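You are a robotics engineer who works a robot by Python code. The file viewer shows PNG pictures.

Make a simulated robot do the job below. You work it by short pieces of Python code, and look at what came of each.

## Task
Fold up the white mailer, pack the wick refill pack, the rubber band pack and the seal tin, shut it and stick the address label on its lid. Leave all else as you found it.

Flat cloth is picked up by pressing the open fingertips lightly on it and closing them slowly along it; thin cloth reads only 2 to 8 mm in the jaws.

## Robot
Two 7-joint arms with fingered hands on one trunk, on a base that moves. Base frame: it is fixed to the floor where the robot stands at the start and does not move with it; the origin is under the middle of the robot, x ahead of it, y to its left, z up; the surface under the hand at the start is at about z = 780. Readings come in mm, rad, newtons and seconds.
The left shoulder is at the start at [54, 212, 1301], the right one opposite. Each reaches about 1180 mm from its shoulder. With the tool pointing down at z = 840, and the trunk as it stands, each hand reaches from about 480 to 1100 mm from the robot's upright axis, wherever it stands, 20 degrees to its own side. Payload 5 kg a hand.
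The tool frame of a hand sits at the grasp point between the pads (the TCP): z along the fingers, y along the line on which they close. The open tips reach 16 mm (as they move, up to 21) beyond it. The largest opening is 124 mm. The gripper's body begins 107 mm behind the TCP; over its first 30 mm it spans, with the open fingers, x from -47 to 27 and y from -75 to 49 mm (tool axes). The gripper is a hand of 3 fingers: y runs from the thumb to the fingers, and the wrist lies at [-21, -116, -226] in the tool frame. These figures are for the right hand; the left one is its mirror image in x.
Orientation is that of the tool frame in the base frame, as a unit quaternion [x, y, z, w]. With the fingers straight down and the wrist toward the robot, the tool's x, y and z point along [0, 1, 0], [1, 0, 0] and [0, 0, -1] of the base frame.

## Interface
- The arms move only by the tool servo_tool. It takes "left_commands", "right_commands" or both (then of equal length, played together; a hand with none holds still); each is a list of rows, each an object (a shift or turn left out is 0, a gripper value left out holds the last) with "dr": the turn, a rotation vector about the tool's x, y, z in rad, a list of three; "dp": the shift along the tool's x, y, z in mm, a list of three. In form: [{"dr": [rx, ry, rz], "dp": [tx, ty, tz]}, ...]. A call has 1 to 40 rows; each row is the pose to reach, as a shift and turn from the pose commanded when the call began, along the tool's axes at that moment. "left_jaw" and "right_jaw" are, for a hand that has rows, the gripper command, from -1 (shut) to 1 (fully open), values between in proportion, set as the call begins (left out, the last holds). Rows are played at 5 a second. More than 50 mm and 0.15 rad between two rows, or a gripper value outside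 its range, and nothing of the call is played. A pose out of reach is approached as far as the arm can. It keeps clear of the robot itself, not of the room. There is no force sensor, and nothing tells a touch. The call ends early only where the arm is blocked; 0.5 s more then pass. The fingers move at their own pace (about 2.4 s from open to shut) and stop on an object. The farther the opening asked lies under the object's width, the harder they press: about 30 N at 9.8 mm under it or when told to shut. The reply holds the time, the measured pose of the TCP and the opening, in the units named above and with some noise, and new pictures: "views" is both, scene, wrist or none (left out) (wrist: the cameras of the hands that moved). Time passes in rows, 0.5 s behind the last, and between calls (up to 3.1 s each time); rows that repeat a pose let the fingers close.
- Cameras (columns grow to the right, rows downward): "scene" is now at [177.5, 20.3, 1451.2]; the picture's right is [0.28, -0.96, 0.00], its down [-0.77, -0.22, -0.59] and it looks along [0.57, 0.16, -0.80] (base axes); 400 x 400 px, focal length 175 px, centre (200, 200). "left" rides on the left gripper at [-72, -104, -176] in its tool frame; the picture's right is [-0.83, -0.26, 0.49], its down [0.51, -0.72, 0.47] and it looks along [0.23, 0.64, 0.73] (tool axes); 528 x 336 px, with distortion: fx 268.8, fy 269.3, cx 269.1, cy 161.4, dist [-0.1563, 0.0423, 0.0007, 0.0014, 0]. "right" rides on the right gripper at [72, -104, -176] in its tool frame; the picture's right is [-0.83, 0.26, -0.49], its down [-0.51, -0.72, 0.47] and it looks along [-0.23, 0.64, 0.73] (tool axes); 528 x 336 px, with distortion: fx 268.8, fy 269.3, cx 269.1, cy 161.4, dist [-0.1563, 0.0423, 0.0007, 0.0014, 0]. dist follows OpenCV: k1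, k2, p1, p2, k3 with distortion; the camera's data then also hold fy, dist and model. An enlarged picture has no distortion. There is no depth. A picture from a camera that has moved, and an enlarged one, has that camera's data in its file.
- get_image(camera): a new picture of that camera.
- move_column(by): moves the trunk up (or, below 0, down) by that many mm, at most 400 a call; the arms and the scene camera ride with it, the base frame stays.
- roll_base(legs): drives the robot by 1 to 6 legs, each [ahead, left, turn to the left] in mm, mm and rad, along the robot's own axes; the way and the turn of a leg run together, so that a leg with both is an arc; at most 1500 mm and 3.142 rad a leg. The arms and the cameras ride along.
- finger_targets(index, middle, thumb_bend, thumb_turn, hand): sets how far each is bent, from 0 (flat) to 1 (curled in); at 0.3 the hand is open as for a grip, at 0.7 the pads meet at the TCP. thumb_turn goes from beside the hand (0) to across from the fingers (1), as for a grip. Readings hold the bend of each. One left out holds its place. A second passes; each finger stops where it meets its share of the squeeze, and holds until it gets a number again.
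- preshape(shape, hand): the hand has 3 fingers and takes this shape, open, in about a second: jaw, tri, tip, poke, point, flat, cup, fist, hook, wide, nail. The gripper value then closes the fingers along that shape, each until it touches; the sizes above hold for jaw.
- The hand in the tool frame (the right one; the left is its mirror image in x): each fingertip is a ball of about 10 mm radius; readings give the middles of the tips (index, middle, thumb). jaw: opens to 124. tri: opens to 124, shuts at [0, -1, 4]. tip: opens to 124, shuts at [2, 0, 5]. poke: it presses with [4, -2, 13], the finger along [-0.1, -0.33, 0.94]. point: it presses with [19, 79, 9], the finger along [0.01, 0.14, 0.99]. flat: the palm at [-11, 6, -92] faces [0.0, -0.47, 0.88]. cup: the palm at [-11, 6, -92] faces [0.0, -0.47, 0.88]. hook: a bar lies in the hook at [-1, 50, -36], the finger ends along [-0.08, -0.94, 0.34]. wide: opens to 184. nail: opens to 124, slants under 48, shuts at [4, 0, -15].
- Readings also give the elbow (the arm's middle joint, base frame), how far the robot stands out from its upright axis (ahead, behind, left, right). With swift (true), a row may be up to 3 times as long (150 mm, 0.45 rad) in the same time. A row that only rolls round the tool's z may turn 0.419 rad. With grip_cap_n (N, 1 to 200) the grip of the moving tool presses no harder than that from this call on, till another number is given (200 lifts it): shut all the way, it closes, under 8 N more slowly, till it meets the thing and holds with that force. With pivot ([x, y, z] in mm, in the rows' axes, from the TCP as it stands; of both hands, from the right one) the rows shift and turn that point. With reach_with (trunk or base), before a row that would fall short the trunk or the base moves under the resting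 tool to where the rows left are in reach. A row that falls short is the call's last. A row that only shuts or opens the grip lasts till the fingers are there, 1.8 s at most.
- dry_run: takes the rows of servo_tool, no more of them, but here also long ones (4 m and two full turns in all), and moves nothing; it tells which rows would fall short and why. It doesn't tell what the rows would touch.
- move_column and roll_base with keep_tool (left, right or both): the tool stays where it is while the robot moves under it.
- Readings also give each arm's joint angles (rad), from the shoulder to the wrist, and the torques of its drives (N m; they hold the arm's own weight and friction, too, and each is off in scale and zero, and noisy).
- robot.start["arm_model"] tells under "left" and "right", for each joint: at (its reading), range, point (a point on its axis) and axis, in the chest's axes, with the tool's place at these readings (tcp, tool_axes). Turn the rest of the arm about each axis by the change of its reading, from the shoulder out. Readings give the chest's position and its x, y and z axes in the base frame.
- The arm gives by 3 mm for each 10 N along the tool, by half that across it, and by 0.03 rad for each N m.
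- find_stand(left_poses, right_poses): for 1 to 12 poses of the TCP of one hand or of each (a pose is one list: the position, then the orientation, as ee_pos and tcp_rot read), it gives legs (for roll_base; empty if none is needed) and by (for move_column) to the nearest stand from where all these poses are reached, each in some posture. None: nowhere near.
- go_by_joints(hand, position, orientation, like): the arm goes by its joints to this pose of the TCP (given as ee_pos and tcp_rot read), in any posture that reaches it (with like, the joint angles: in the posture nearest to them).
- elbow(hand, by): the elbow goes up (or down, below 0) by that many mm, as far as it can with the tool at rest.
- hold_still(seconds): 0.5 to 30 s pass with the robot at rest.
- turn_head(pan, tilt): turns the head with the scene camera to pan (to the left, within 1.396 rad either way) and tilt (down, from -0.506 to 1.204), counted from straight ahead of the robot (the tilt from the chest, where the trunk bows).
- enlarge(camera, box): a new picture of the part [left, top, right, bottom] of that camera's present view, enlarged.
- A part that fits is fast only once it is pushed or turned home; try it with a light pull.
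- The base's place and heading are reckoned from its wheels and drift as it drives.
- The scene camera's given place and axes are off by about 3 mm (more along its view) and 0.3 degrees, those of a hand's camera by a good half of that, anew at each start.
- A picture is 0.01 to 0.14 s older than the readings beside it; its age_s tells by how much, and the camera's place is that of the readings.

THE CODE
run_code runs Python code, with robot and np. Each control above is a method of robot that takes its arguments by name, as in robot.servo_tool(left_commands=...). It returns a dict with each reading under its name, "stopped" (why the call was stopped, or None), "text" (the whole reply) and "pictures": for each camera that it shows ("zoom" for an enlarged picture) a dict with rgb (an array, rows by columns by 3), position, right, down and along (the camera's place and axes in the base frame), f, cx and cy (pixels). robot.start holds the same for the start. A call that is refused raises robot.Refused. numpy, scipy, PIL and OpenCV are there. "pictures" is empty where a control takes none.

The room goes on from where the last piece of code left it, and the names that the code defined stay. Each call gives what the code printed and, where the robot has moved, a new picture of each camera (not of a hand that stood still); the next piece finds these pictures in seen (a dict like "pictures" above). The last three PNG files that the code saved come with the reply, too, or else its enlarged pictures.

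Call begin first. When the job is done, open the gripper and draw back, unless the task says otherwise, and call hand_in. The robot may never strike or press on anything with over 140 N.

Request:
begin()

```text
The code runs in /workdir/runs/start0.
t: 0.0
left_ee_pos: [392.6, 455.0, 992.0]
left_tcp_rot: [0.707, 0.707, 0.0, 0.0]
left_gripper_width: 124.0
left_shape: jaw
left_bend: [0.3, 0.3, 0.3, 0.97]
left_fingertips: [[-8.4, 70.9, 4.3], [16.0, 70.7, 5.0], [-0.6, -72.2, 2.0]]
left_joint angles: [-0.154, 0.712, 0.766, 2.51, 0.969, -1.524, 0.22]
left_joint torques: [0.42, 21.17, 11.16, 6.61, -0.36, 0.86, -0.18]
left_elbow: [-94.9, 544.1, 987.8]
right_ee_pos: [792.7, -49.1, 991.0]
right_tcp_rot: [0.707, 0.708, 0.0, -0.001]
right_gripper_width: 123.6
right_shape: jaw
right_bend: [0.3, 0.3, 0.3, 0.97]
right_fingertips: [[9.1, 71.6, 3.8], [-15.6, 71.3, 4.4], [0.4, -71.2, 1.9]]
right_joint angles: [1.068, 0.18, -0.485, 1.756, 0.187, -1.717, 0.511]
right_joint torques: [43.82, -1.17, 8.77, 12.07, -0.43, 1.35, 0.83]
right_elbow: [384.8, -280.0, 960.0]
trunk travel left (down, up): [-489.0, 75.0]
robot x, y, heading: [-2.2, 0.3, -0.0]
stands out: [888.0, 260.0, 635.0, 361.0]
chest position: [36.1, 0.6, 1308.8]
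chest axes: [[0.9328, 0.0, -0.3605], [0.0, 1.0, 0.0], [0.3605, 0.0, 0.9328]]
head pan, tilt: [0.279, 0.935]
at 0 s; pictures: scene, right, left
```

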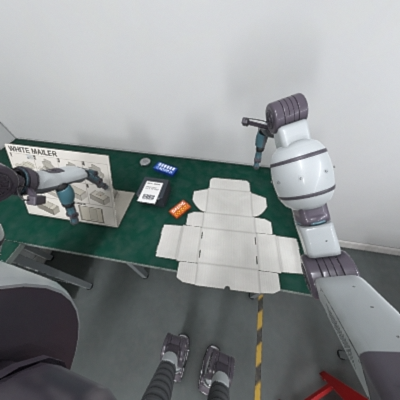

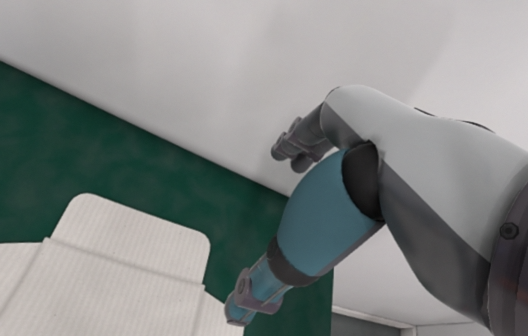

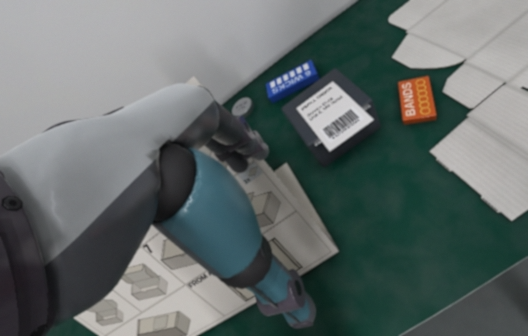

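```python
print(robot.start.keys())
print(robot.start['arm_model'])
r=robot.enlarge(camera='scene',box=[0,130,130,240])
r=robot.enlarge(camera='scene',box=[120,140,220,240])
r=robot.enlarge(camera='scene',box=[145,160,315,310])
print(r['text'])
```

```text
dict_keys(['stopped', 'text', 't', 'left_ee_pos', 'left_tcp_rot', 'left_gripper_width', 'left_shape', 'left_bend', 'left_fingertips', 'left_joint angles', 'left_joint torques', 'left_elbow', 'right_ee_pos', 'right_tcp_rot', 'right_gripper_width', 'right_shape', 'right_bend', 'right_fingertips', 'right_joint angles', 'right_joint torques', 'right_elbow', 'trunk travel left (down, up)', 'robot x, y, heading', 'stands out', 'chest position', 'chest axes', 'head pan, tilt', 'pictures', 'arm_model'])
{'left': {'at': [-0.15341, 0.71192, 0.76707, 2.50996, 0.96796, -1.52402, 0.21904], 'range': [[-1.15192, 2.96706], [-0.40143, 2.56563], [-2.56563, 2.56563], [0.03491, 2.51327], [-2.86234, 2.86234], [-2.00713, 2.00713], [-3.00197, 3.00197]], 'point': [[20.0, 127.9, 0.0], [20.0, 211.7, 0.0], [3.4, 305.5, -107.4], [-7.3, 543.2, -345.8], [91.2, 541.6, -238.3], [257.7, 476.4, 2.9], [304.4, 476.4, -26.1]], 'axis': [[0.0, -1.0, 0.0], [0.9883, 0.0, -0.1528], [0.1157, -0.6533, 0.7482], [0.6139, -0.5451, -0.5709], [-0.5544, 0.2171, -0.8034], [-0.1148, -0.9761, -0.1845], [-0.8493, 0.0001, 0.5279]], 'slides': [False, False, False, False, False, False, False], 'tcp': [447.0, 455.0, -165.6], 'tool_axes': [[0.0001, 1.0, 0.0], [0.9327, 0.0, 0.3606], [0.3606, -0.0001, -0.9327]]}, 'right': {'at': [1.06832, 0.18029, -0.48433, 1.75632, 0.18658, -1.71758, 0.51068], 'range': [[-1.15192, 2.96706], [-0.40143, 2.56563], [-2.56563, 2.56563], [0.03491, 2.51327], [-2.86234, 2.86234], [-2.00713, 2.00713], [-3.00197, 3.00197]], 'point': [[20.0, -128.0, 0.0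], [20.0, -211.7, 0.0], [143.7, -237.5, -68.0], [450.4, -281.1, -200.2], [531.0, -216.1, -97.6], [630.7, -71.0, 145.7], [677.4, -71.0, 116.6]], 'axis': [[0.0, -1.0, 0.0], [-0.4815, 0.0, -0.8764], [0.8622, -0.1794, -0.4737], [0.0851, -0.8706, 0.4845], [0.3318, 0.4833, 0.8102], [0.2579, -0.8725, 0.4149], [0.8492, -0.0001, -0.5281]], 'slides': [False, False, False, False, False, False, False], 'tcp': [819.9, -49.6, -23.0], 'tool_axes': [[0.0002, 1.0, 0.0001], [0.9328, -0.0002, 0.3603], [0.3603, 0.0, -0.9328]]}}
2.35 times; it has an f, cx and cy of its own
at 0 s; pictures: 002_zoom.png, 003_zoom.png, 004_zoom.png
```

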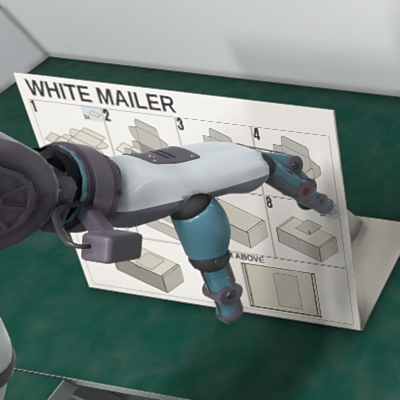

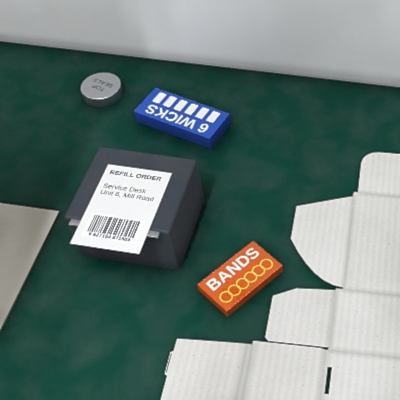

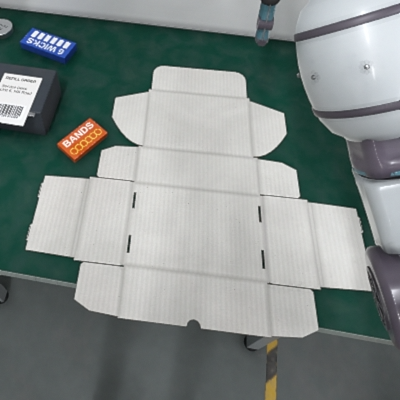

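```python
import numpy as np, cv2
from scipy.spatial.transform import Rotation as Rot, Slerp
from PIL import Image
np.set_printoptions(precision=1,suppress=True,linewidth=160)
S={'last':robot.start}
def upd(r):
    if 'left_ee_pos' in r: S['last']=r
    return r
def pose(h):
    r=S['last']; return np.array(r[h+'_ee_pos'],float), Rot.from_quat(r[h+'_tcp_rot'])
CMD={h:pose(h) for h in ('left','right')}
CMD['left']=(CMD['left'][0],Rot.from_quat([.7071,.7071,0,0]))
CMD['right']=(CMD['right'][0],Rot.from_quat([.7071,.7071,0,0]))
R0=Rot.from_quat([.7071068,.7071068,0,0])
def interp(p0,r0,p1,r1,step=40,astep=0.12,n=None):
    d=np.linalg.norm(p1-p0); a=(r0.inv()*r1).magnitude()
    if n is None: n=max(1,int(np.ceil(max(d/step,a/astep))))
    rv=(r0.inv()*r1).as_rotvec()
    return [(p0+(p1-p0)*k/n, r0*Rot.from_rotvec(rv*k/n)) for k in range(1,n+1)]
def rows(h,ps):
    p0,r0=CMD[h]
    return [{'dp':[float(x) for x in r0.inv().apply(p-p0)],'dr':[float(x) for x in (r0.inv()*r).as_rotvec()]} for p,r in ps]
def play(left=None,right=None,lj=None,rj=None,views='none',quiet=False,**kw):
    L={'left':left,'right':right}
    n=max(len(v) for v in L.values() if v)
    for h in L:
        if L[h]: L[h]=list(L[h])+[L[h][-1]]*(n-len(L[h]))
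    i=0
    while i<n:
        a=dict(kw)
        for h,j in (('left',lj),('right',rj)):
            if L[h]:
                a[h+'_commands']=rows(h,L[h][i:i+40])
                if j is not None: a[h+'_jaw']=float(j)
        if i+40>=n and views!='none': a['views']=views
        r=upd(robot.servo_tool(**a))
        for h in L:
            if L[h]: CMD[h]=L[h][i:i+40][-1]
        if r['stopped']:
            print('STOPPED',r['stopped'])
            for h in L:
                if L[h]: CMD[h]=pose(h)
            break
        i+=40
    if not quiet:
        for h in L:
            if L[h]:
                p,q=pose(h); print(h,'at',p,'err',p-L[h][-1][0],'rot err %.3f'%(q.inv()*L[h][-1][1]).magnitude(),'w',r[h+'_gripper_width'],'t',r['t'])
    return r
def path(h,wps,step=40,astep=0.12):
    p0,r0=CMD[h]; out=[]
    for w in wps:
        p=np.array(w[0],float) if w[0] is not None else p0; r=w[1] if len(w)>1 and w[1] is not None else r0
        st=w[2] if len(w)>2 else step
        out+=interp(p0,r0,p,r,st,astep); p0,r0=p,r
    return out
def go(h,p=None,r=None,j=None,step=40,astep=0.12,**kw):
    ps=path(h,[(p,r)],step,astep)
    return play(**{h:ps,h[0]+'j':j},**kw)
def ray(cam,u,v):
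    if cam.get('dist') is not None and np.any(cam.get('dist')):
        K=np.array([[cam['f'],0,cam['cx']],[0,cam.get('fy',cam['f']),cam['cy']],[0,0,1]])
        x,y=cv2.undistortPoints(np.array([[[u,v]]],float),K,np.array(cam['dist'],float))[0,0]
    else:
        x=(u-cam['cx'])/cam['f']; y=(v-cam['cy'])/cam.get('fy',cam['f'])
    d=np.array(cam['along'])+x*np.array(cam['right'])+y*np.array(cam['down'])
    return np.array(cam['position'],float),d/np.linalg.norm(d)
def onz(cam,u,v,z=780):
    o,d=ray(cam,u,v); return o+d*(z-o[2])/d[2]
def proj(cam,P):
    P=np.atleast_2d(np.array(P,float))-np.array(cam['position'])
    X=np.stack([P@np.array(cam['right']),P@np.array(cam['down']),P@np.array(cam['along'])],1)
    K=np.array([[cam['f'],0,cam['cx']],[0,cam.get('fy',cam['f']),cam['cy']],[0,0,1]],float)
    d=np.array(cam['dist'],float) if cam.get('dist') is not None else np.zeros(5)
    return cv2.projectPoints(X,np.zeros(3),np.zeros(3),K,d)[0][:,0]
def tri(obs):
    A=np.zeros((3,3));b=np.zeros(3)
    for cam,u,v in obs:
        o,d=ray(cam,u,v);M=np.eye(3)-np.outer(d,d);A+=M;b+=M@o
    P=np.linalg.solve(A,b)
    return P,[round(float(np.linalg.norm(np.cross(P-ray(*o)[0],ray(*o)[1]))),1) for o in obs]
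def zoom(c,box):
    return robot.enlarge(camera=c,box=[int(x) for x in box])['pictures']['zoom']
def save(cam,name,s=2):
    im=cam['rgb'] if isinstance(cam,dict) else cam
    Image.fromarray(np.asarray(im).astype(np.uint8)).resize((int(im.shape[1]*s),int(im.shape[0]*s)),Image.BICUBIC).save(name)
print({k:v for k,v in robot.start['pictures']['left'].items() if k!='rgb'})
sc=robot.start['pictures']['scene']
for n,uv in dict(cardBL=(28,213),cardBR=(118,228),tin=(145,161),wick=(165,168),bands=(180,209),blankFL=(177,280),blankFR=(280,292),tabletop=(200,160),tableedge=(120,260)).items(): print(n,onz(sc,*uv))
r=go('left',[330,640,1080])
r=upd(robot.turn_head(pan=0.75,tilt=0.6))
```

```text
{'position': array([ 288.4,  382. , 1168.5]), 'right': array([-0.3, -0.8, -0.5]), 'down': array([-0.7,  0.5, -0.5]), 'along': array([ 0.6,  0.2, -0.7]), 'f': 268.8, 'cx': 269.1, 'cy': 161.4, 'fy': 269.3, 'dist': array([-0.2,  0. ,  0. ,  0. ,  0. ]), 'model': 'radial', 'age_s': 0.019}
cardBL [368.1 885.3 780. ]
cardBR [413.8 452.6 780. ]
tin [832.9 535.7 780. ]
wick [811.  403.3 780. ]
bands [578.4 231.2 780. ]
blankFL [289.5 137.9 780. ]
blankFR [ 351.3 -216.1  780. ]
tabletop [927.9 235.7 780. ]
tableedge [296.1 371.5 780. ]
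left at [ 330.   639.4 1081. ] err [ 0.  -0.6  1. ] rot err 0.004 w 123.6 t 1.8
at 3 s; pictures: scene, left
```

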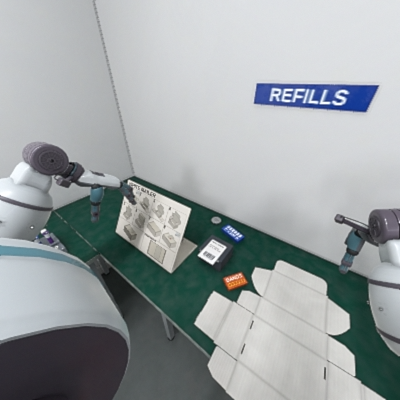

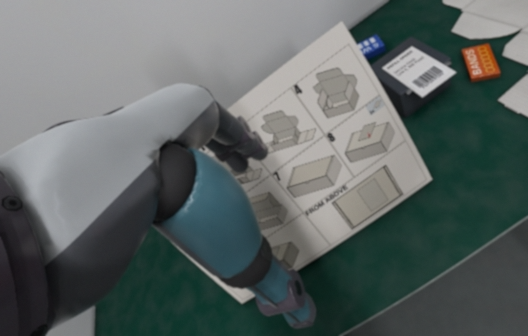

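```python
np.set_printoptions(precision=2)
z=zoom('scene',[110,175,200,275]); save(z,'a.png',2)
z=zoom('left',[230,10,440,250]); save(z,'b.png',2)
print(tri([(seen['scene'],191,208),(seen['left'],342,21)]),tri([(seen['scene'],172,272),(seen['left'],432,180)]),tri([(seen['scene'],116,232),(seen['left'],241,303)]))
```

```text
(array([ 558.73,  471.08, 1049.37]), [2.9, 2.9]) (array([412.89, 454.31, 790.71]), [4.2, 4.2]) (array([362.28, 865.74, 793.79]), [0.4, 0.4])
at 3 s; pictures: a.png, b.png
```

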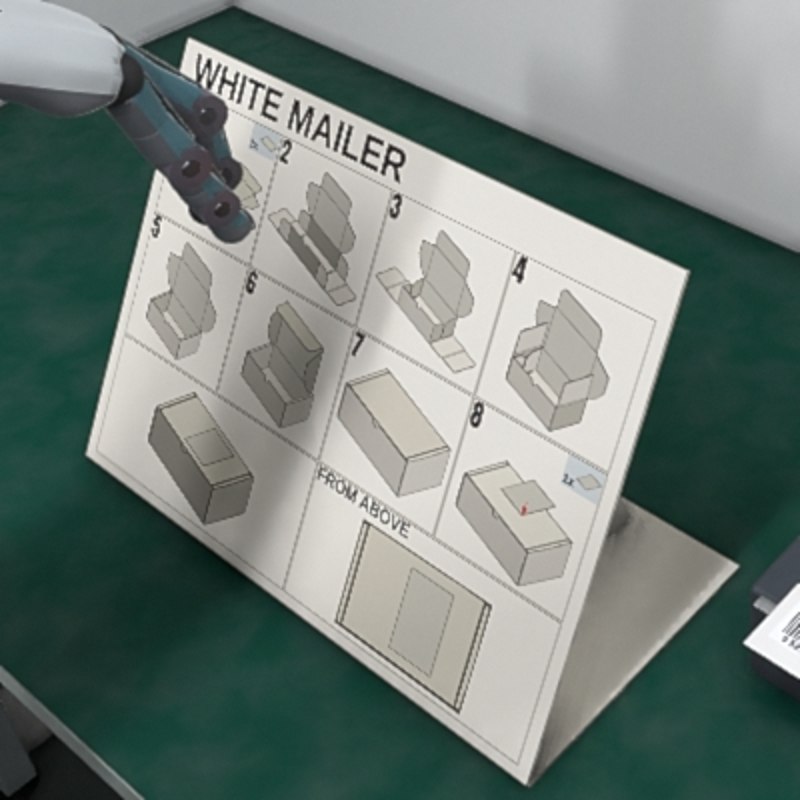

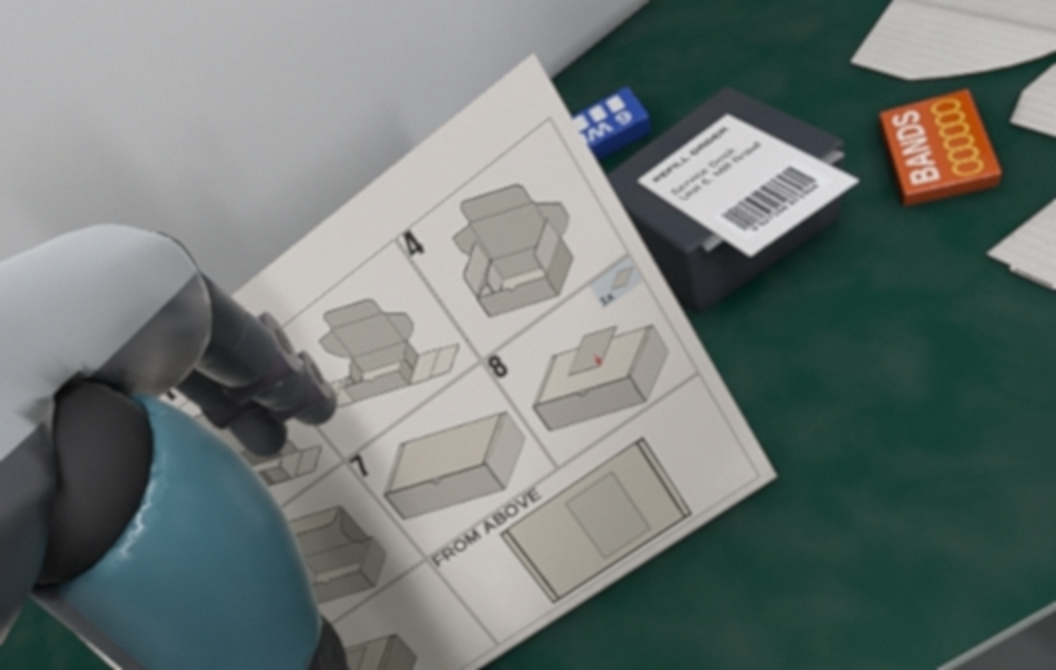

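```python
r=go('left',[250,800,1120])
def ortho(cam,O,U,V,w,h,s=3):
    uu,vv=np.meshgrid(np.arange(int(w*s))/s,np.arange(int(h*s))/s)
    P=np.array(O)+uu[...,None]*np.array(U)+vv[...,None]*np.array(V)
    X=P-np.array(cam['position']);zc=X@np.array(cam['along'])
    x=X@np.array(cam['right'])/zc;y=X@np.array(cam['down'])/zc
    if cam.get('dist') is not None:
        k1,k2,p1,p2,k3=cam['dist'];r2=x*x+y*y;f=1+k1*r2+k2*r2*r2
        x,y=x*f+2*p1*x*y+p2*(r2+2*x*x),y*f+p1*(r2+2*y*y)+2*p2*x*y
    mx=(x*cam['f']+cam['cx']).astype(np.float32);my=(y*cam.get('fy',cam['f'])+cam['cy']).astype(np.float32)
    mx[zc<=0]=-100
    return cv2.remap(np.asarray(cam['rgb']).astype(np.uint8),mx,my,cv2.INTER_CUBIC)
TR=np.array([558.7,471,1049.4]);BR=np.array([412.9,454.3,790.7]);BL=np.array([362.3,865.7,791])
U=(BR-BL)/np.linalg.norm(BR-BL);V=(BR-TR)/np.linalg.norm(BR-TR);TL=TR+BL-BR
ims=[]
for box in ([112,178,172,238],[135,192,195,252],[112,205,180,273]):
    z=zoom('scene',box); ims.append(ortho(z,TL,U,V,420,300,3))
im=ims[0].copy()
for k in ims[1:]:
    m=im.min(2)<5; im[m]=k[m]
save(im,'a.png',1)
l=robot.get_image(camera='left')['pictures']['left']
print(proj(l,[TL,TR,BR,BL]))
```

```text
left at [ 250.8  801.6 1119.6] err [ 0.8  1.6 -0.4] rot err 0.005 w 123.6 t 4.5
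[[209.02 121.65]
 [410.2  -31.3 ]
 [477.07 114.24]
 [307.3  236.37]]
at 5 s; pictures: scene, left, a.png
```

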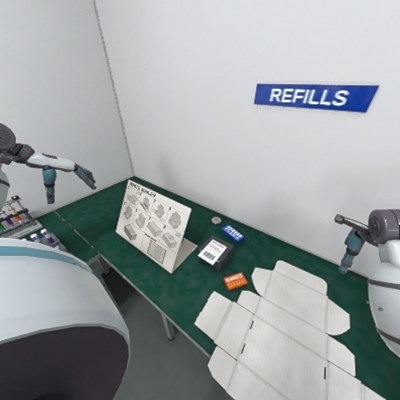

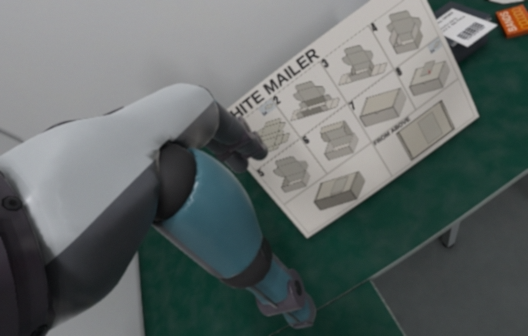

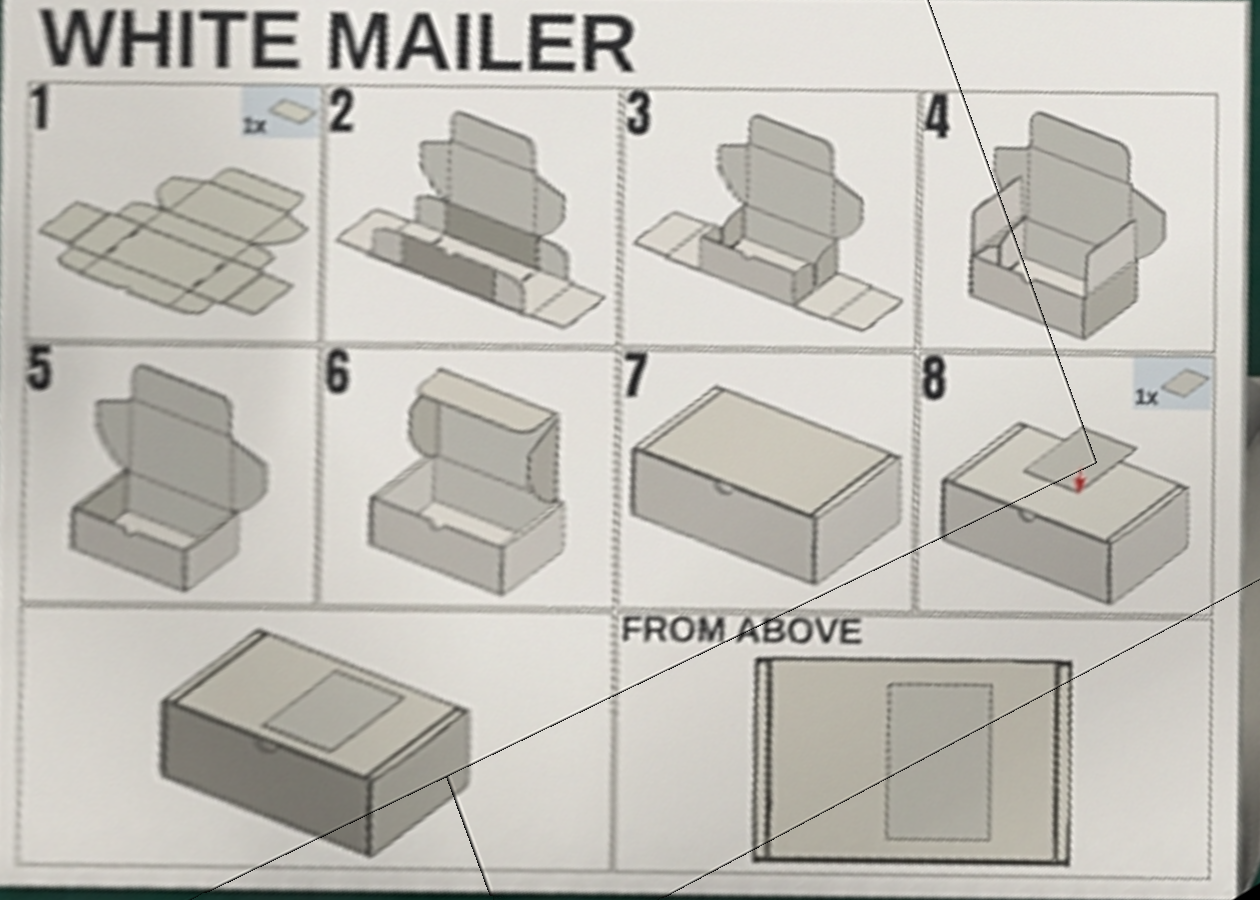

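```python
r=go('right',[600,-480,1080])
r=go('left',[300,500,1120])
r=upd(robot.turn_head(pan=0.0,tilt=0.95))
print(r['text'])
```

```text
right at [ 598.6 -480.9 1079. ] err [-1.4 -0.9 -1. ] rot err 0.004 w 123.8 t 7.7
left at [ 297.5  519.1 1119.8] err [-2.5 19.1 -0.2] rot err 0.002 w 123.6 t 9.7
t: 11.2
left_ee_pos: [297.6, 519.0, 1119.9]
left_tcp_rot: [0.707, 0.708, 0.0, 0.0]
left_gripper_width: 123.6
left_shape: jaw
left_bend: [0.3, 0.3, 0.3, 0.97]
left_fingertips: [[-8.4, 70.9, 4.3], [16.0, 70.7, 5.0], [-0.6, -72.2, 2.0]]
left_joint angles: [-0.283, 0.756, 1.34, 2.512, 1.421, -1.707, 0.138]
left_joint torques: [-5.28, 22.86, 10.62, 1.13, -0.25, 0.89, -0.15]
left_elbow: [-135.8, 564.5, 1038.2]
right_ee_pos: [599.9, -481.3, 1079.0]
right_tcp_rot: [0.708, 0.707, 0.0, -0.001]
right_gripper_width: 123.8
right_shape: jaw
right_bend: [0.3, 0.3, 0.3, 0.97]
right_fingertips: [[9.1, 71.6, 3.8], [-15.6, 71.3, 4.4], [0.4, -71.2, 1.9]]
right_joint angles: [0.611, 0.843, 0.278, 2.108, 0.888, -1.723, 0.23]
right_joint torques: [24.9, 29.91, 12.31, 7.24, -0.07, 1.48, 0.93]
right_elbow: [161.9, -574.4, 1007.5]
trunk travel left (down, up): [-489.0, 75.0]
robot x, y, heading: [-2.2, 0.3, -0.0]
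stands out: [694.0, 260.0, 649.0, 665.0]
chest position: [36.0, 0.9, 1307.9]
chest axes: [[0.9333, 0.0, -0.3592], [0.0, 1.0, 0.0], [0.3592, 0.0, 0.9333]]
head pan, tilt: [-0.002, 0.949]
at 11 s; pictures: scene, right, left
```

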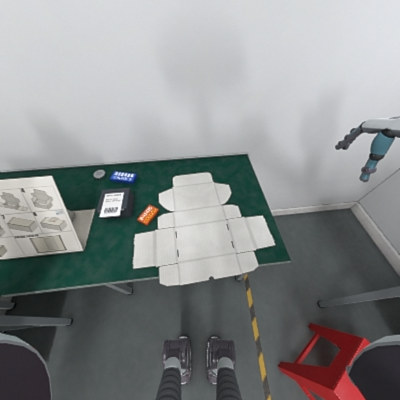

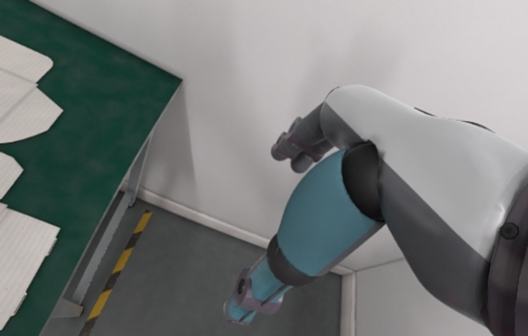

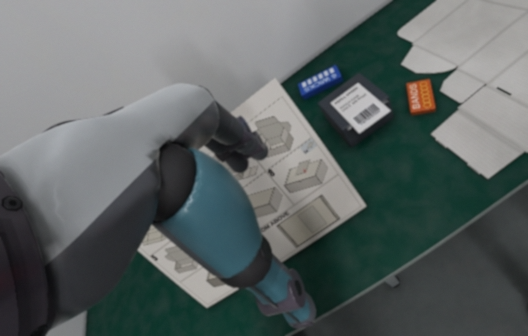

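```python
def grid(im,O,s,step=50,lab=True):
    # top view: rows go -x, cols go -y ; O=(xmax,ymax)
    im=im.copy();h,w=im.shape[:2]
    for x in range(int(np.ceil((O[0]-h/s)/step)*step),int(O[0])+1,step):
        v=int(round((O[0]-x)*s));cv2.line(im,(0,v),(12,v),(255,0,0),1);cv2.putText(im,str(x),(14,v+4),0,.4,(255,60,60),1)
        for y in range(int(np.ceil((O[1]-w/s)/step)*step),int(O[1])+1,step):
            u=int(round((O[1]-y)*s));cv2.drawMarker(im,(u,v),(255,0,0),cv2.MARKER_CROSS,5,1)
    for y in range(int(np.ceil((O[1]-w/s)/step)*step),int(O[1])+1,step):
        u=int(round((O[1]-y)*s));cv2.putText(im,str(y),(u-12,12),0,.4,(255,60,60),1)
    return im
def mosaic(cams,O,U,V,w,h,s):
    im=None
    for c in cams:
        k=ortho(c,O,U,V,w,h,s); m=ortho({**c,'rgb':np.full_like(c['rgb'],255)},O,U,V,w,h,s).min(2)>254
        m=cv2.erode(m.astype(np.uint8),np.ones((3,3),np.uint8))>0
        if im is None: im=np.zeros_like(k);have=np.zeros_like(m)
        im[m&~have]=k[m&~have];have|=m
    return im
Z=[zoom('scene',[x,y,x+70,y+70]) for y in (165,225) for x in (80,130,175,220)]
im=mosaic(Z,[900,560,782],[0,-1,0],[-1,0,0],900,640,1.6)
save(grid(im,(900,560),1.6),'a.png',1)
s,l,rr=seen['scene'],seen['left'],seen['right']
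print(tri([(s,248,154),(rr,182,79)]))
print(tri([(s,133,269),(l,486,178)]),tri([(s,134,235),(l,431,134)]))
```

```text
(array([ 984.76, -279.09,  784.37]), [1.2, 1.2])
(array([345.69, 244.39, 785.72]), [0.0, 0.0]) (array([474.74, 266.82, 792.3 ]), [1.4, 1.4])
at 11 s; pictures: a.png
```

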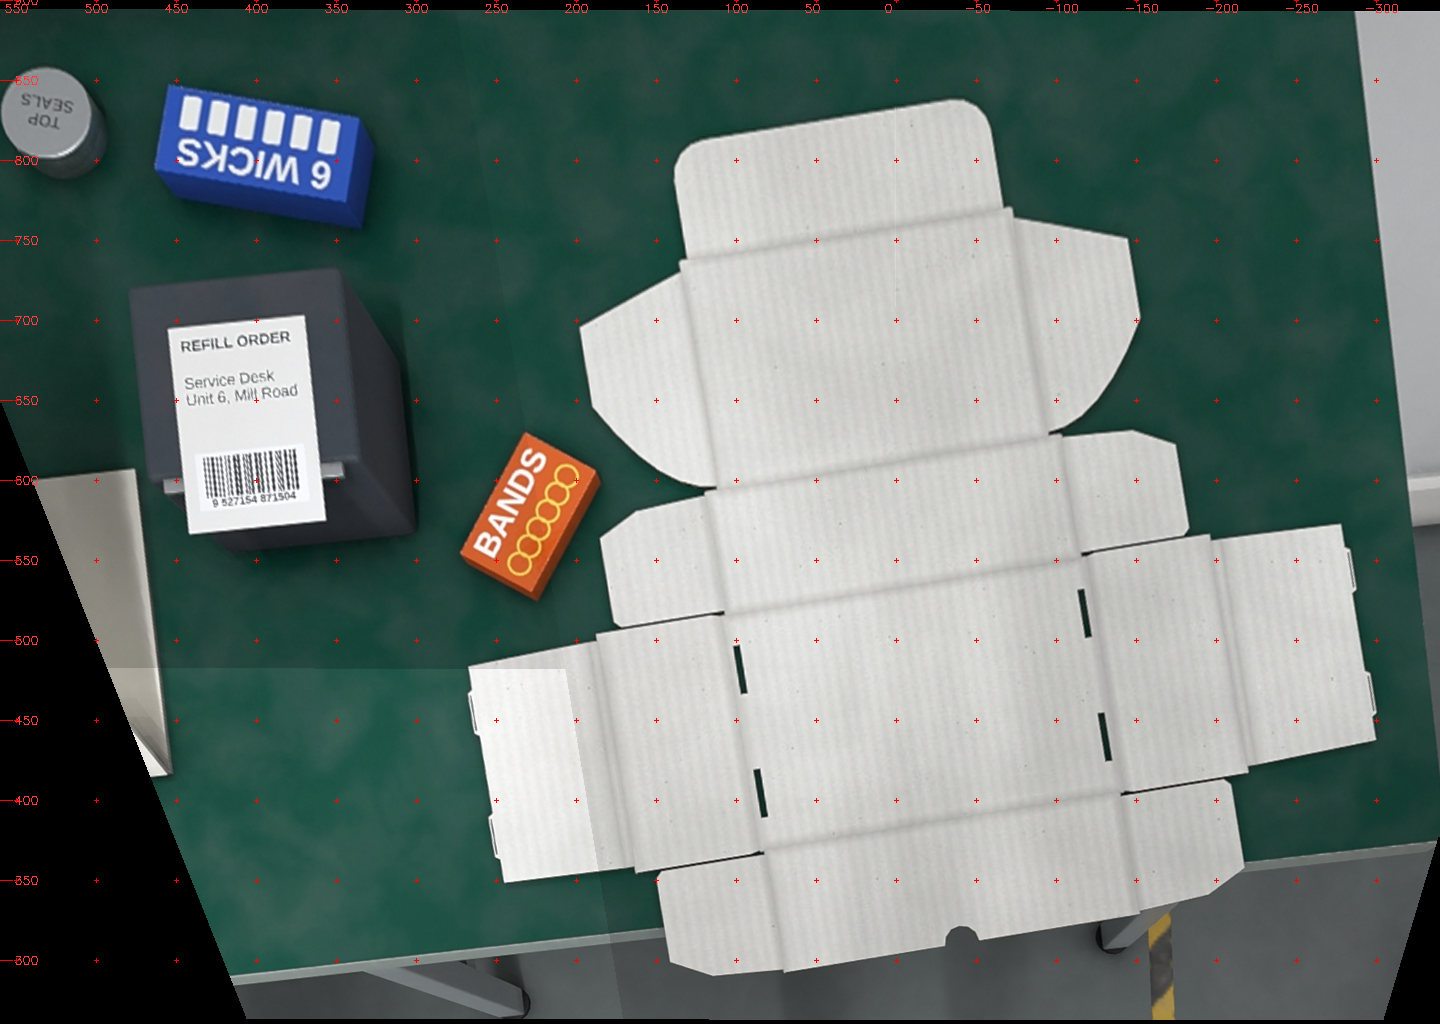

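```python
z=zoom('right',[0,190,90,336]); save(z,'a.png',2)
z=zoom('left',[420,70,528,190]); save(z,'b.png',2)
a=upd(robot.turn_head(pan=-1.39,tilt=0.9))['pictures']['scene']['rgb']
b=upd(robot.turn_head(pan=1.39,tilt=0.9))['pictures']['scene']['rgb']
save(np.hstack([b,a]),'c.png',1.7)
r=upd(robot.turn_head(pan=0.0,tilt=0.95))
```

```text
at 18 s; pictures: scene, a.png, b.png, c.png
```

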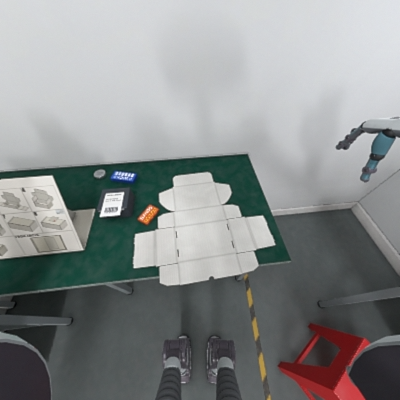

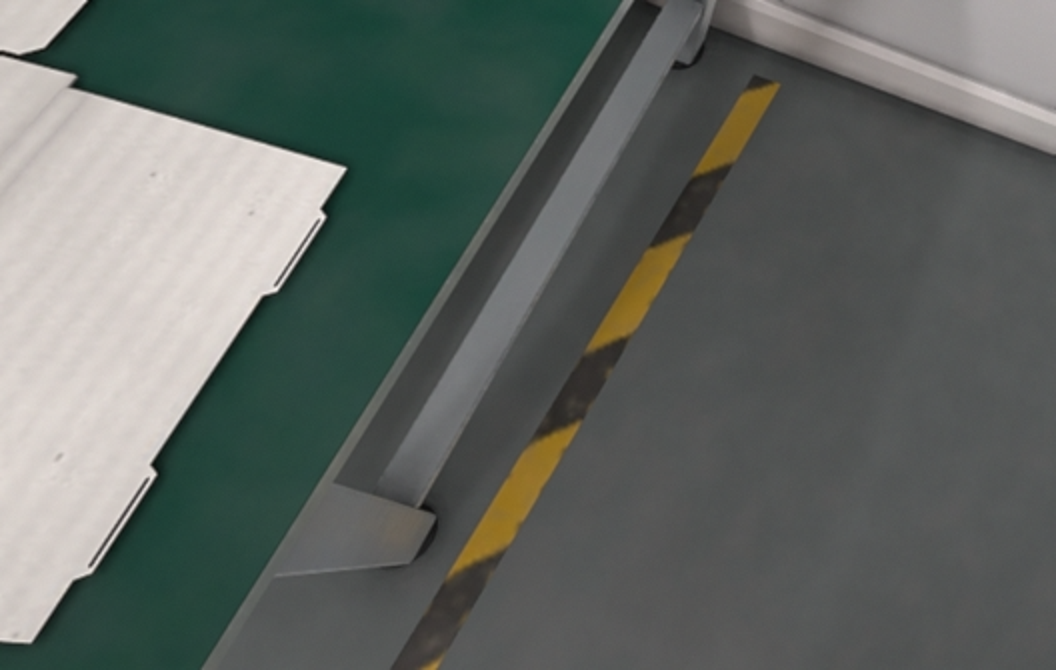

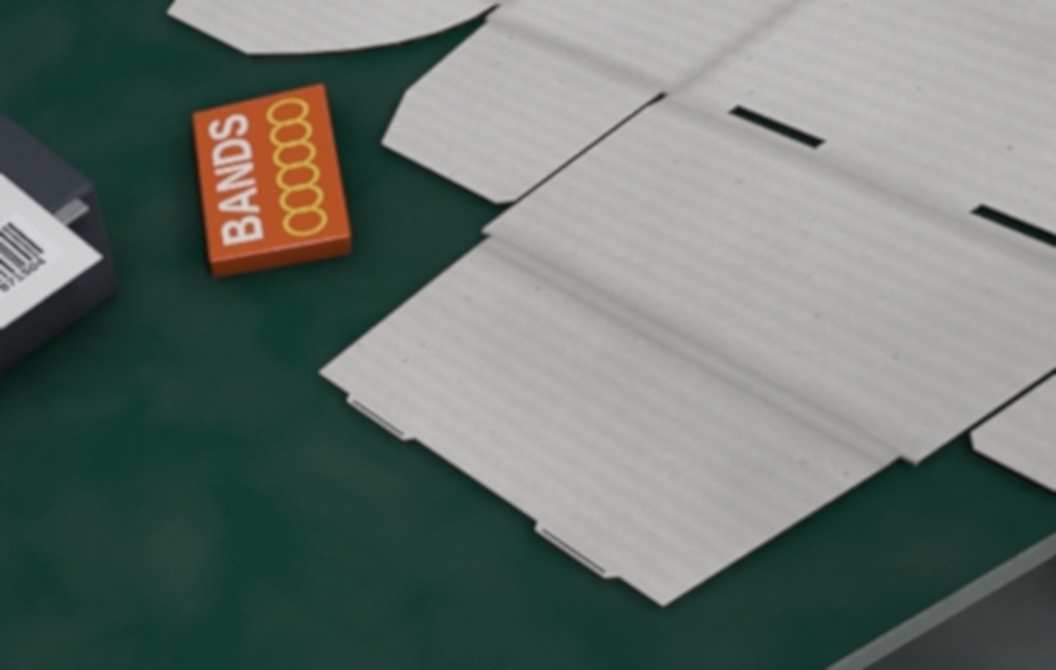

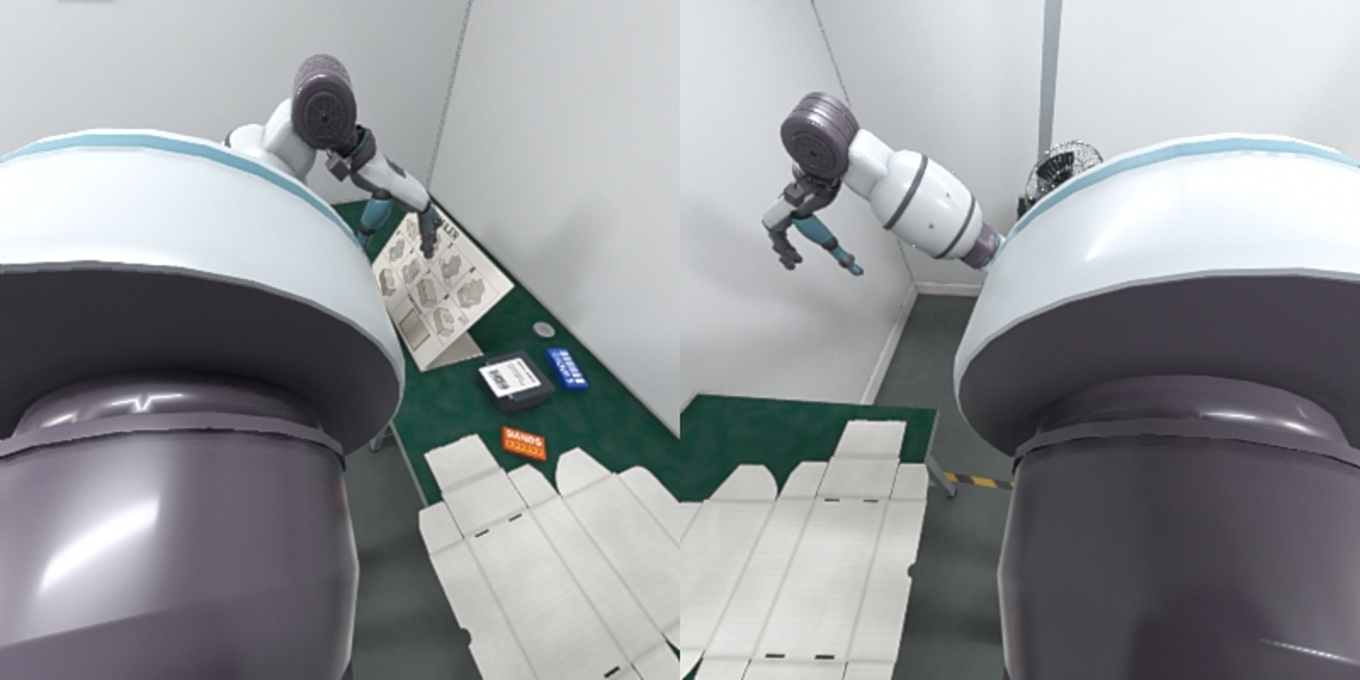

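```python
def Rz(d): return Rot.from_euler('z',d,degrees=True)
def Ry(d): return Rot.from_euler('y',d,degrees=True)
def Rx(d): return Rot.from_euler('x',d,degrees=True)
def dry(h,ps):
    return robot.dry_run(**{h+'_commands':rows(h,ps)})['text']
t=([100,-700,1150],Rz(-125)*R0)
print(dry('right',path('right',[t],100,.3)))
t=([100,-700,1150],Rz(-90)*R0)
print(dry('right',path('right',[t],100,.3)))
```

```text
right hand would fall short: row 8 (row 8: joint 1, 6 at its end (1 is at the shoulder); short by 22.0 mm and 0.105 rad; another posture of the arm reaches the last pose; with reach_with the robot looks for a place from which the rows are in reach)
right fingertips at the last pose, as now bent (base frame): [[66.0, -764.0, 1146.0], [45.0, -750.0, 1145.0], [141.0, -641.0, 1148.0]]
every row is in reach
right fingertips at the last pose, as now bent (base frame): [[108.0, -771.0, 1146.0], [83.0, -772.0, 1145.0], [99.0, -628.0, 1148.0]]
at 18 s; pictures: scene
```

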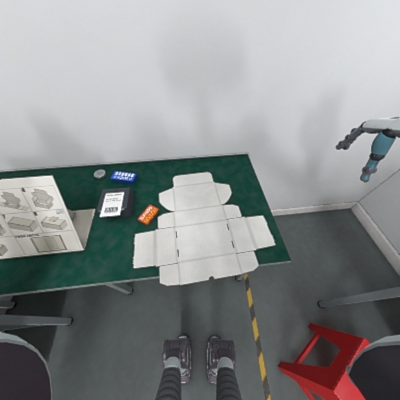

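```python
for t in [([300,-500,1100],Rz(70)*R0),([300,-550,1000],Rz(60)*Ry(30)*R0),([200,-650,1000],Rz(-90)*Rx(20)*R0),([300,-600,950],Ry(60)*R0)]:
    print(dry('right',path('right',[t],100,.3)).split('\n')[0])
print([onz(seen['scene'],u,v,0) for u,v in [(170,337),(230,383),(320,303),(310,325),(280,368)]])
```

```text
every row is in reach
every row is in reach
right hand would fall short: row 4, 5, 6 (row 4: joint 4 at its end (1 is at the shoulder); short by 22.0 mm and 0.087 rad; the last pose is in reach with the trunk moved by 50.0 mm; with reach_with the robot looks for a place from which the rows are in reach)
every row is in reach
[array([113.42, 196.44,   0.  ]), array([ -97.83, -175.21,    0.  ]), array([ 306.63, -861.78,    0.  ]), array([ 178.02, -742.99,    0.  ]), array([ -33.78, -484.12,    0.  ])]
at 18 s; pictures: scene
```

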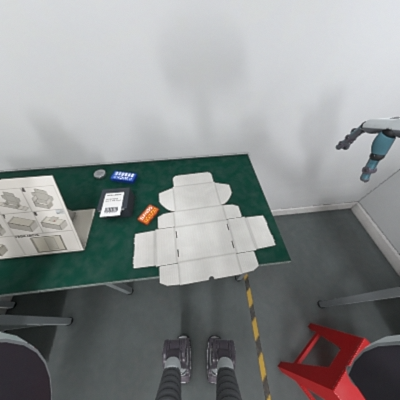

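```python
r=go('right',[300,-600,1000],Ry(60)*R0)
```

```text
right at [ 298.7 -599.5 1001.6] err [-1.3  0.5  1.6] rot err 0.011 w 123.9 t 20.1
at 20 s; pictures: scene, right
```

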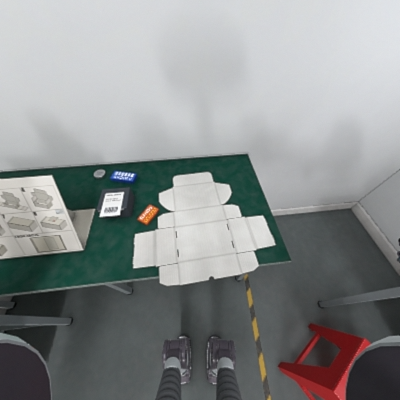

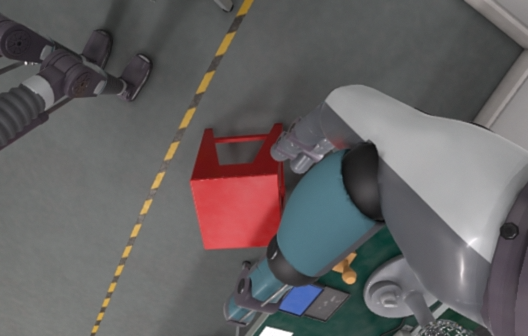

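```python
c=seen['right']
print([onz(c,u,v,780) for u,v in [(250,330),(385,228),(390,290)]],[onz(c,u,v,450) for u,v in [(192,180),(205,247)]])
r=go('right',[550,-350,1060],R0)
r=go('left',[480,330,1130],R0)
print(r['right_elbow'],r['left_elbow'])
```

```text
[array([-125.34, -828.45,  780.  ]), array([ 269.09, -885.95,  780.  ]), array([  152.01, -1021.55,   780.  ])] [array([ -30.82, -542.72,  450.  ]), array([-241.51, -697.86,  450.  ])]
right at [ 549.8 -349.6 1057.9] err [-0.2  0.4 -2.1] rot err 0.006 w 123.9 t 22.4
left at [ 306.8  512.5 1121.4] err [-173.2  182.5   -8.6] rot err 0.010 w 123.6 t 23.2
[124.0, -685.2, 1333.0] [-134.6, 574.7, 1047.0]
at 23 s; pictures: scene, right, left
```

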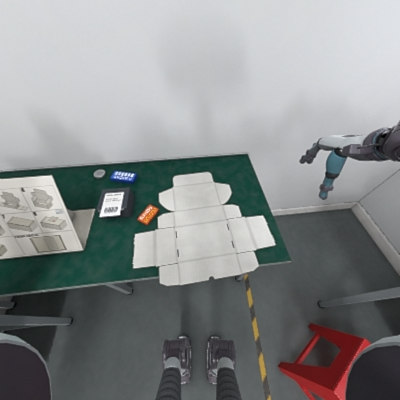

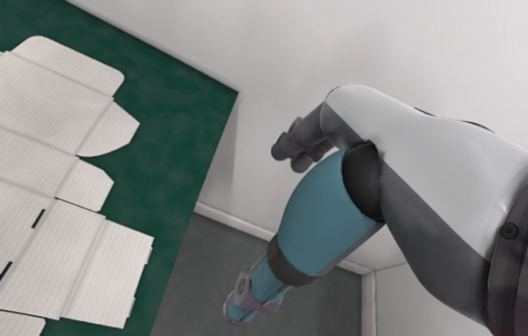

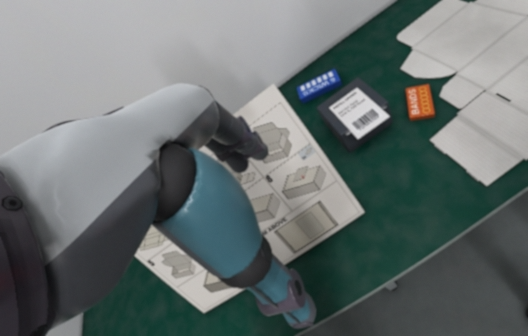

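```python
print(r['text'][:900]); print([k for k in r.keys() if k not in robot.start])
print(robot.dry_run(left_commands=[{'dp':[0,0,0]}])['text'])
```

```text
t: 23.2
left_ee_pos: [306.8, 512.5, 1121.4]
left_tcp_rot: [0.708, 0.707, -0.003, 0.004]
left_gripper_width: 123.6
left_shape: jaw
left_bend: [0.3, 0.3, 0.3, 0.97]
left_fingertips: [[-8.4, 70.9, 4.3], [16.0, 70.7, 5.0], [-0.6, -72.2, 2.0]]
left_joint angles: [-0.288, 0.782, 1.325, 2.512, 1.421, -1.688, 0.171]
left_joint torques: [-4.25, 22.29, 11.08, 0.73, -0.2, 0.97, -0.16]
left_elbow: [-134.6, 574.7, 1047.0]
left hand out of reach, approached as far as the arm can: row 1 (row 1: joint 4 at its end (1 is at the shoulder); short by 24.0 mm and 0.0 rad)
right_ee_pos: [549.4, -349.7, 1057.9]
right_tcp_rot: [0.706, 0.708, 0.0, -0.002]
right_gripper_width: 123.9
right_shape: jaw
right_bend: [0.3, 0.3, 0.3, 0.97]
right_fingertips: [[9.1, 71.6, 3.8], [-15.6, 71.3, 4.4], [0.4, -71.2, 1.9]]
right_joint angles: [-0.422, 1.672, 0.721, 2.375, 1.021, -1.086, 1.038]
right_joint torques: [20.96, 21.74,
['left hand out of reach, approached as far as the arm can', "left joints allow a turn about the tool's z of"]
every row is in reach
left fingertips at the last pose, as now bent (base frame): [[378.0, 503.0, 1117.0], [378.0, 528.0, 1116.0], [235.0, 513.0, 1119.0]]
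at 23 s; pictures: scene
```

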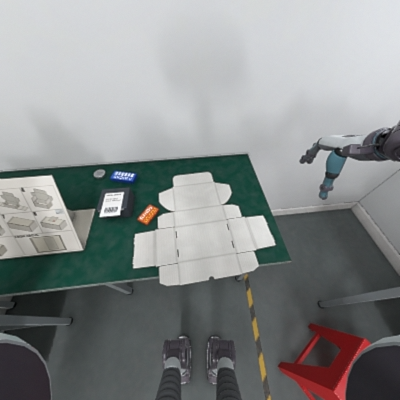

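```python
def sync(*hs):
    for h in hs or ('left','right'): CMD[h]=pose(h)
def play(left=None,right=None,lj=None,rj=None,views='none',quiet=False,**kw):
    L={'left':left,'right':right}
    n=max(len(v) for v in L.values() if v)
    for h in L:
        if L[h]: L[h]=list(L[h])+[L[h][-1]]*(n-len(L[h]))
    i=0;S['bad']=False
    while i<n:
        a=dict(kw)
        for h,j in (('left',lj),('right',rj)):
            if L[h]:
                a[h+'_commands']=rows(h,L[h][i:i+40])
                if j is not None: a[h+'_jaw']=float(j)
        if i+40>=n and views!='none': a['views']=views
        r=upd(robot.servo_tool(**a))
        for h in L:
            if L[h]: CMD[h]=L[h][i:i+40][-1]
        extra=[k for k in r if k not in robot.start and 'joints allow' not in k]
        for k in extra: print('NOTE',k,r[k])
        if r['stopped'] or any('reach' in k or 'short' in k for k in extra):
            print('STOPPED',r['stopped']);S['bad']=True
            for h in L:
                if L[h]: CMD[h]=pose(h)
            break
        i+=40
    if not quiet:
        for h in L:
            if L[h]:
                p,q=pose(h); print(h,'at',p,'err',p-L[h][-1][0],'rot err %.3f'%(q.inv()*L[h][-1][1]).magnitude(),'w',r[h+'_gripper_width'],'t',r['t'])
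    if S['bad'] and S.get('raise',True): raise RuntimeError('move fell short / stopped')
    return r
np.set_printoptions(precision=1)
sync()
r=go('left',[480,480,1150],R0)
r=upd(robot.roll_base(legs=[[-190,-110,0],[0,0,0.162]]));sync()
print(r['text'])
```

```text
left at [ 479.4  479.1 1148.4] err [-0.6 -0.9 -1.6] rot err 0.008 w 123.6 t 24.8
t: 27.8
left_ee_pos: [206.9, 440.3, 1148.6]
left_tcp_rot: [0.649, 0.761, -0.002, -0.001]
left_gripper_width: 123.6
left_shape: jaw
left_bend: [0.3, 0.3, 0.3, 0.97]
left_fingertips: [[-8.4, 70.9, 4.3], [16.3, 71.8, 4.5], [-0.6, -72.2, 2.0]]
left_joint angles: [-0.192, 1.244, 0.946, 2.33, 1.297, -1.454, 0.485]
left_joint torques: [9.1, 27.92, 15.41, -0.08, -0.58, 0.75, -0.1]
left_elbow: [-292.5, 556.3, 1181.6]
right_ee_pos: [405.7, -368.1, 1059.3]
right_tcp_rot: [0.649, 0.761, 0.0, -0.002]
right_gripper_width: 123.9
right_shape: jaw
right_bend: [0.3, 0.3, 0.3, 0.97]
right_fingertips: [[9.1, 71.6, 3.8], [-15.6, 71.3, 4.4], [0.4, -71.2, 1.9]]
right_joint angles: [-0.422, 1.672, 0.721, 2.375, 1.019, -1.086, 1.038]
right_joint torques: [21.35, 22.47, 17.57, 0.77, -0.71, 0.87, 0.94]
right_elbow: [38.4, -766.0, 1329.6]
trunk travel left (down, up): [-488.0, 75.0]
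robot x, y, heading: [-198.2, -107.8, 0.157]
stands out: [645.0, 260.0, 761.0, 770.0]
chest position: [-156.3, -102.7, 1307.4]
chest axes: [[0.9206, 0.1463, -0.3622], [-0.1569, 0.9876, 0.0], [0.3577, 0.0568, 0.9321]]
head pan, tilt: [0.0, 0.951]
at 28 s; pictures: scene, right, left
```

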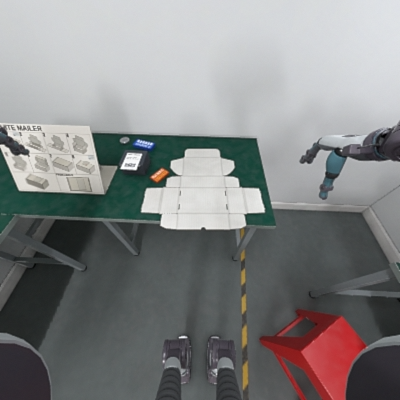

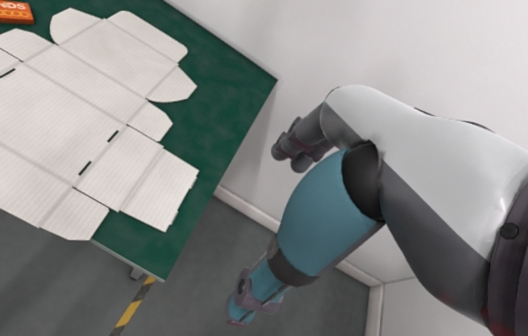

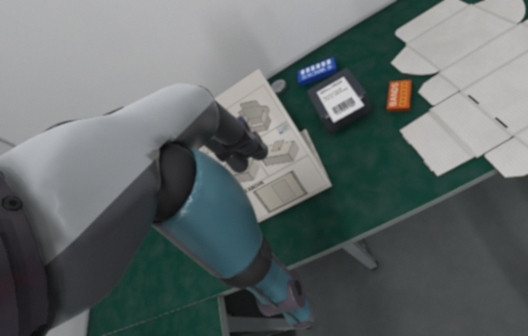

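```python
W={'o':np.array([460.5,-17,780.]),'yaw':9.3}
def B(a,b=None,z=None):
    v=np.array([a,b,z] if b is not None else a,float); return W['o']+Rz(W['yaw']).apply(v)
def iB(P): return Rz(W['yaw']).inv().apply(np.array(P,float)-W['o'])
def RB(r): return Rz(W['yaw'])*r
r=go('right',B(-80,-80,250),RB(Rz(70)*R0))
print(r['right_joint angles'],r['right_elbow'])
r=upd(robot.turn_head(pan=0.0,tilt=0.7))
ims=[]
c=proj(r['pictures']['scene'],B(-80,-100,320))[0];print(c)
for sh in ['jaw','wide','nail','tip','poke','point','flat','hook']:
    r=upd(robot.preshape(shape=sh,hand='right'));print(sh,r['right_bend'],r['right_fingertips'],r['right_gripper_width'])
    z=zoom('scene',[c[0]-55,c[1]-50,c[0]+55,c[1]+60]);im=z['rgb'].copy();cv2.putText(im,sh,(5,20),0,.7,(255,0,0),2);ims.append(im)
save(np.vstack([np.hstack(ims[:4]),np.hstack(ims[4:])]),'a.png',1)
r=upd(robot.preshape(shape='jaw',hand='right'))
```

```text
right at [ 393.5 -107.8 1028.6] err [-1.   1.1 -1.4] rot err 0.007 w 123.9 t 30.4
[-0.7, 2.283, 0.855, 2.136, 1.796, -0.501, -0.175] [251.4, -602.4, 1440.5]
[237.  211.1]
jaw [0.3, 0.3, 0.3, 0.97] [[9.1, 71.6, 3.8], [-15.6, 71.3, 4.4], [0.4, -71.2, 1.9]] 123.9
wide [0.15, 0.17, 0.0, 1.0] [[8.4, 99.7, -18.4], [-16.0, 101.2, -17.3], [0.1, -102.3, -17.5]] 182.2
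nail [0.3, 0.9, 0.3, 0.96] [[-0.2, 71.5, 3.0], [-13.2, -1.4, -51.7], [1.4, -74.6, 2.1]] 116.9
tip [0.31, 0.93, 0.3, 0.97] [[0.0, 71.3, 2.9], [-13.1, -3.4, -56.5], [-0.6, -72.4, 2.5]] 116.0
poke [0.65, 0.9, 1.0, 0.93] [[3.3, 9.2, 6.0], [-12.7, -4.2, -50.2], [13.9, -0.6, -45.2]] 0.0
point [0.25, 0.99, 0.97, 0.6] [[20.1, 84.2, -2.7], [-14.1, -8.5, -67.7], [24.2, 39.8, -32.7]] 0.0
flat [0.01, 0.05, 0.34, 0.21] [[16.7, 116.5, -28.4], [-15.2, 121.8, -15.6], [53.7, 68.1, -58.0]] 119.3
hook [0.56, 0.5, 0.09, 0.12] [[12.7, 45.0, -18.4], [-15.8, 47.5, -11.0], [61.5, 60.0, -51.5]] 40.3
at 41 s; pictures: scene, right, a.png
```

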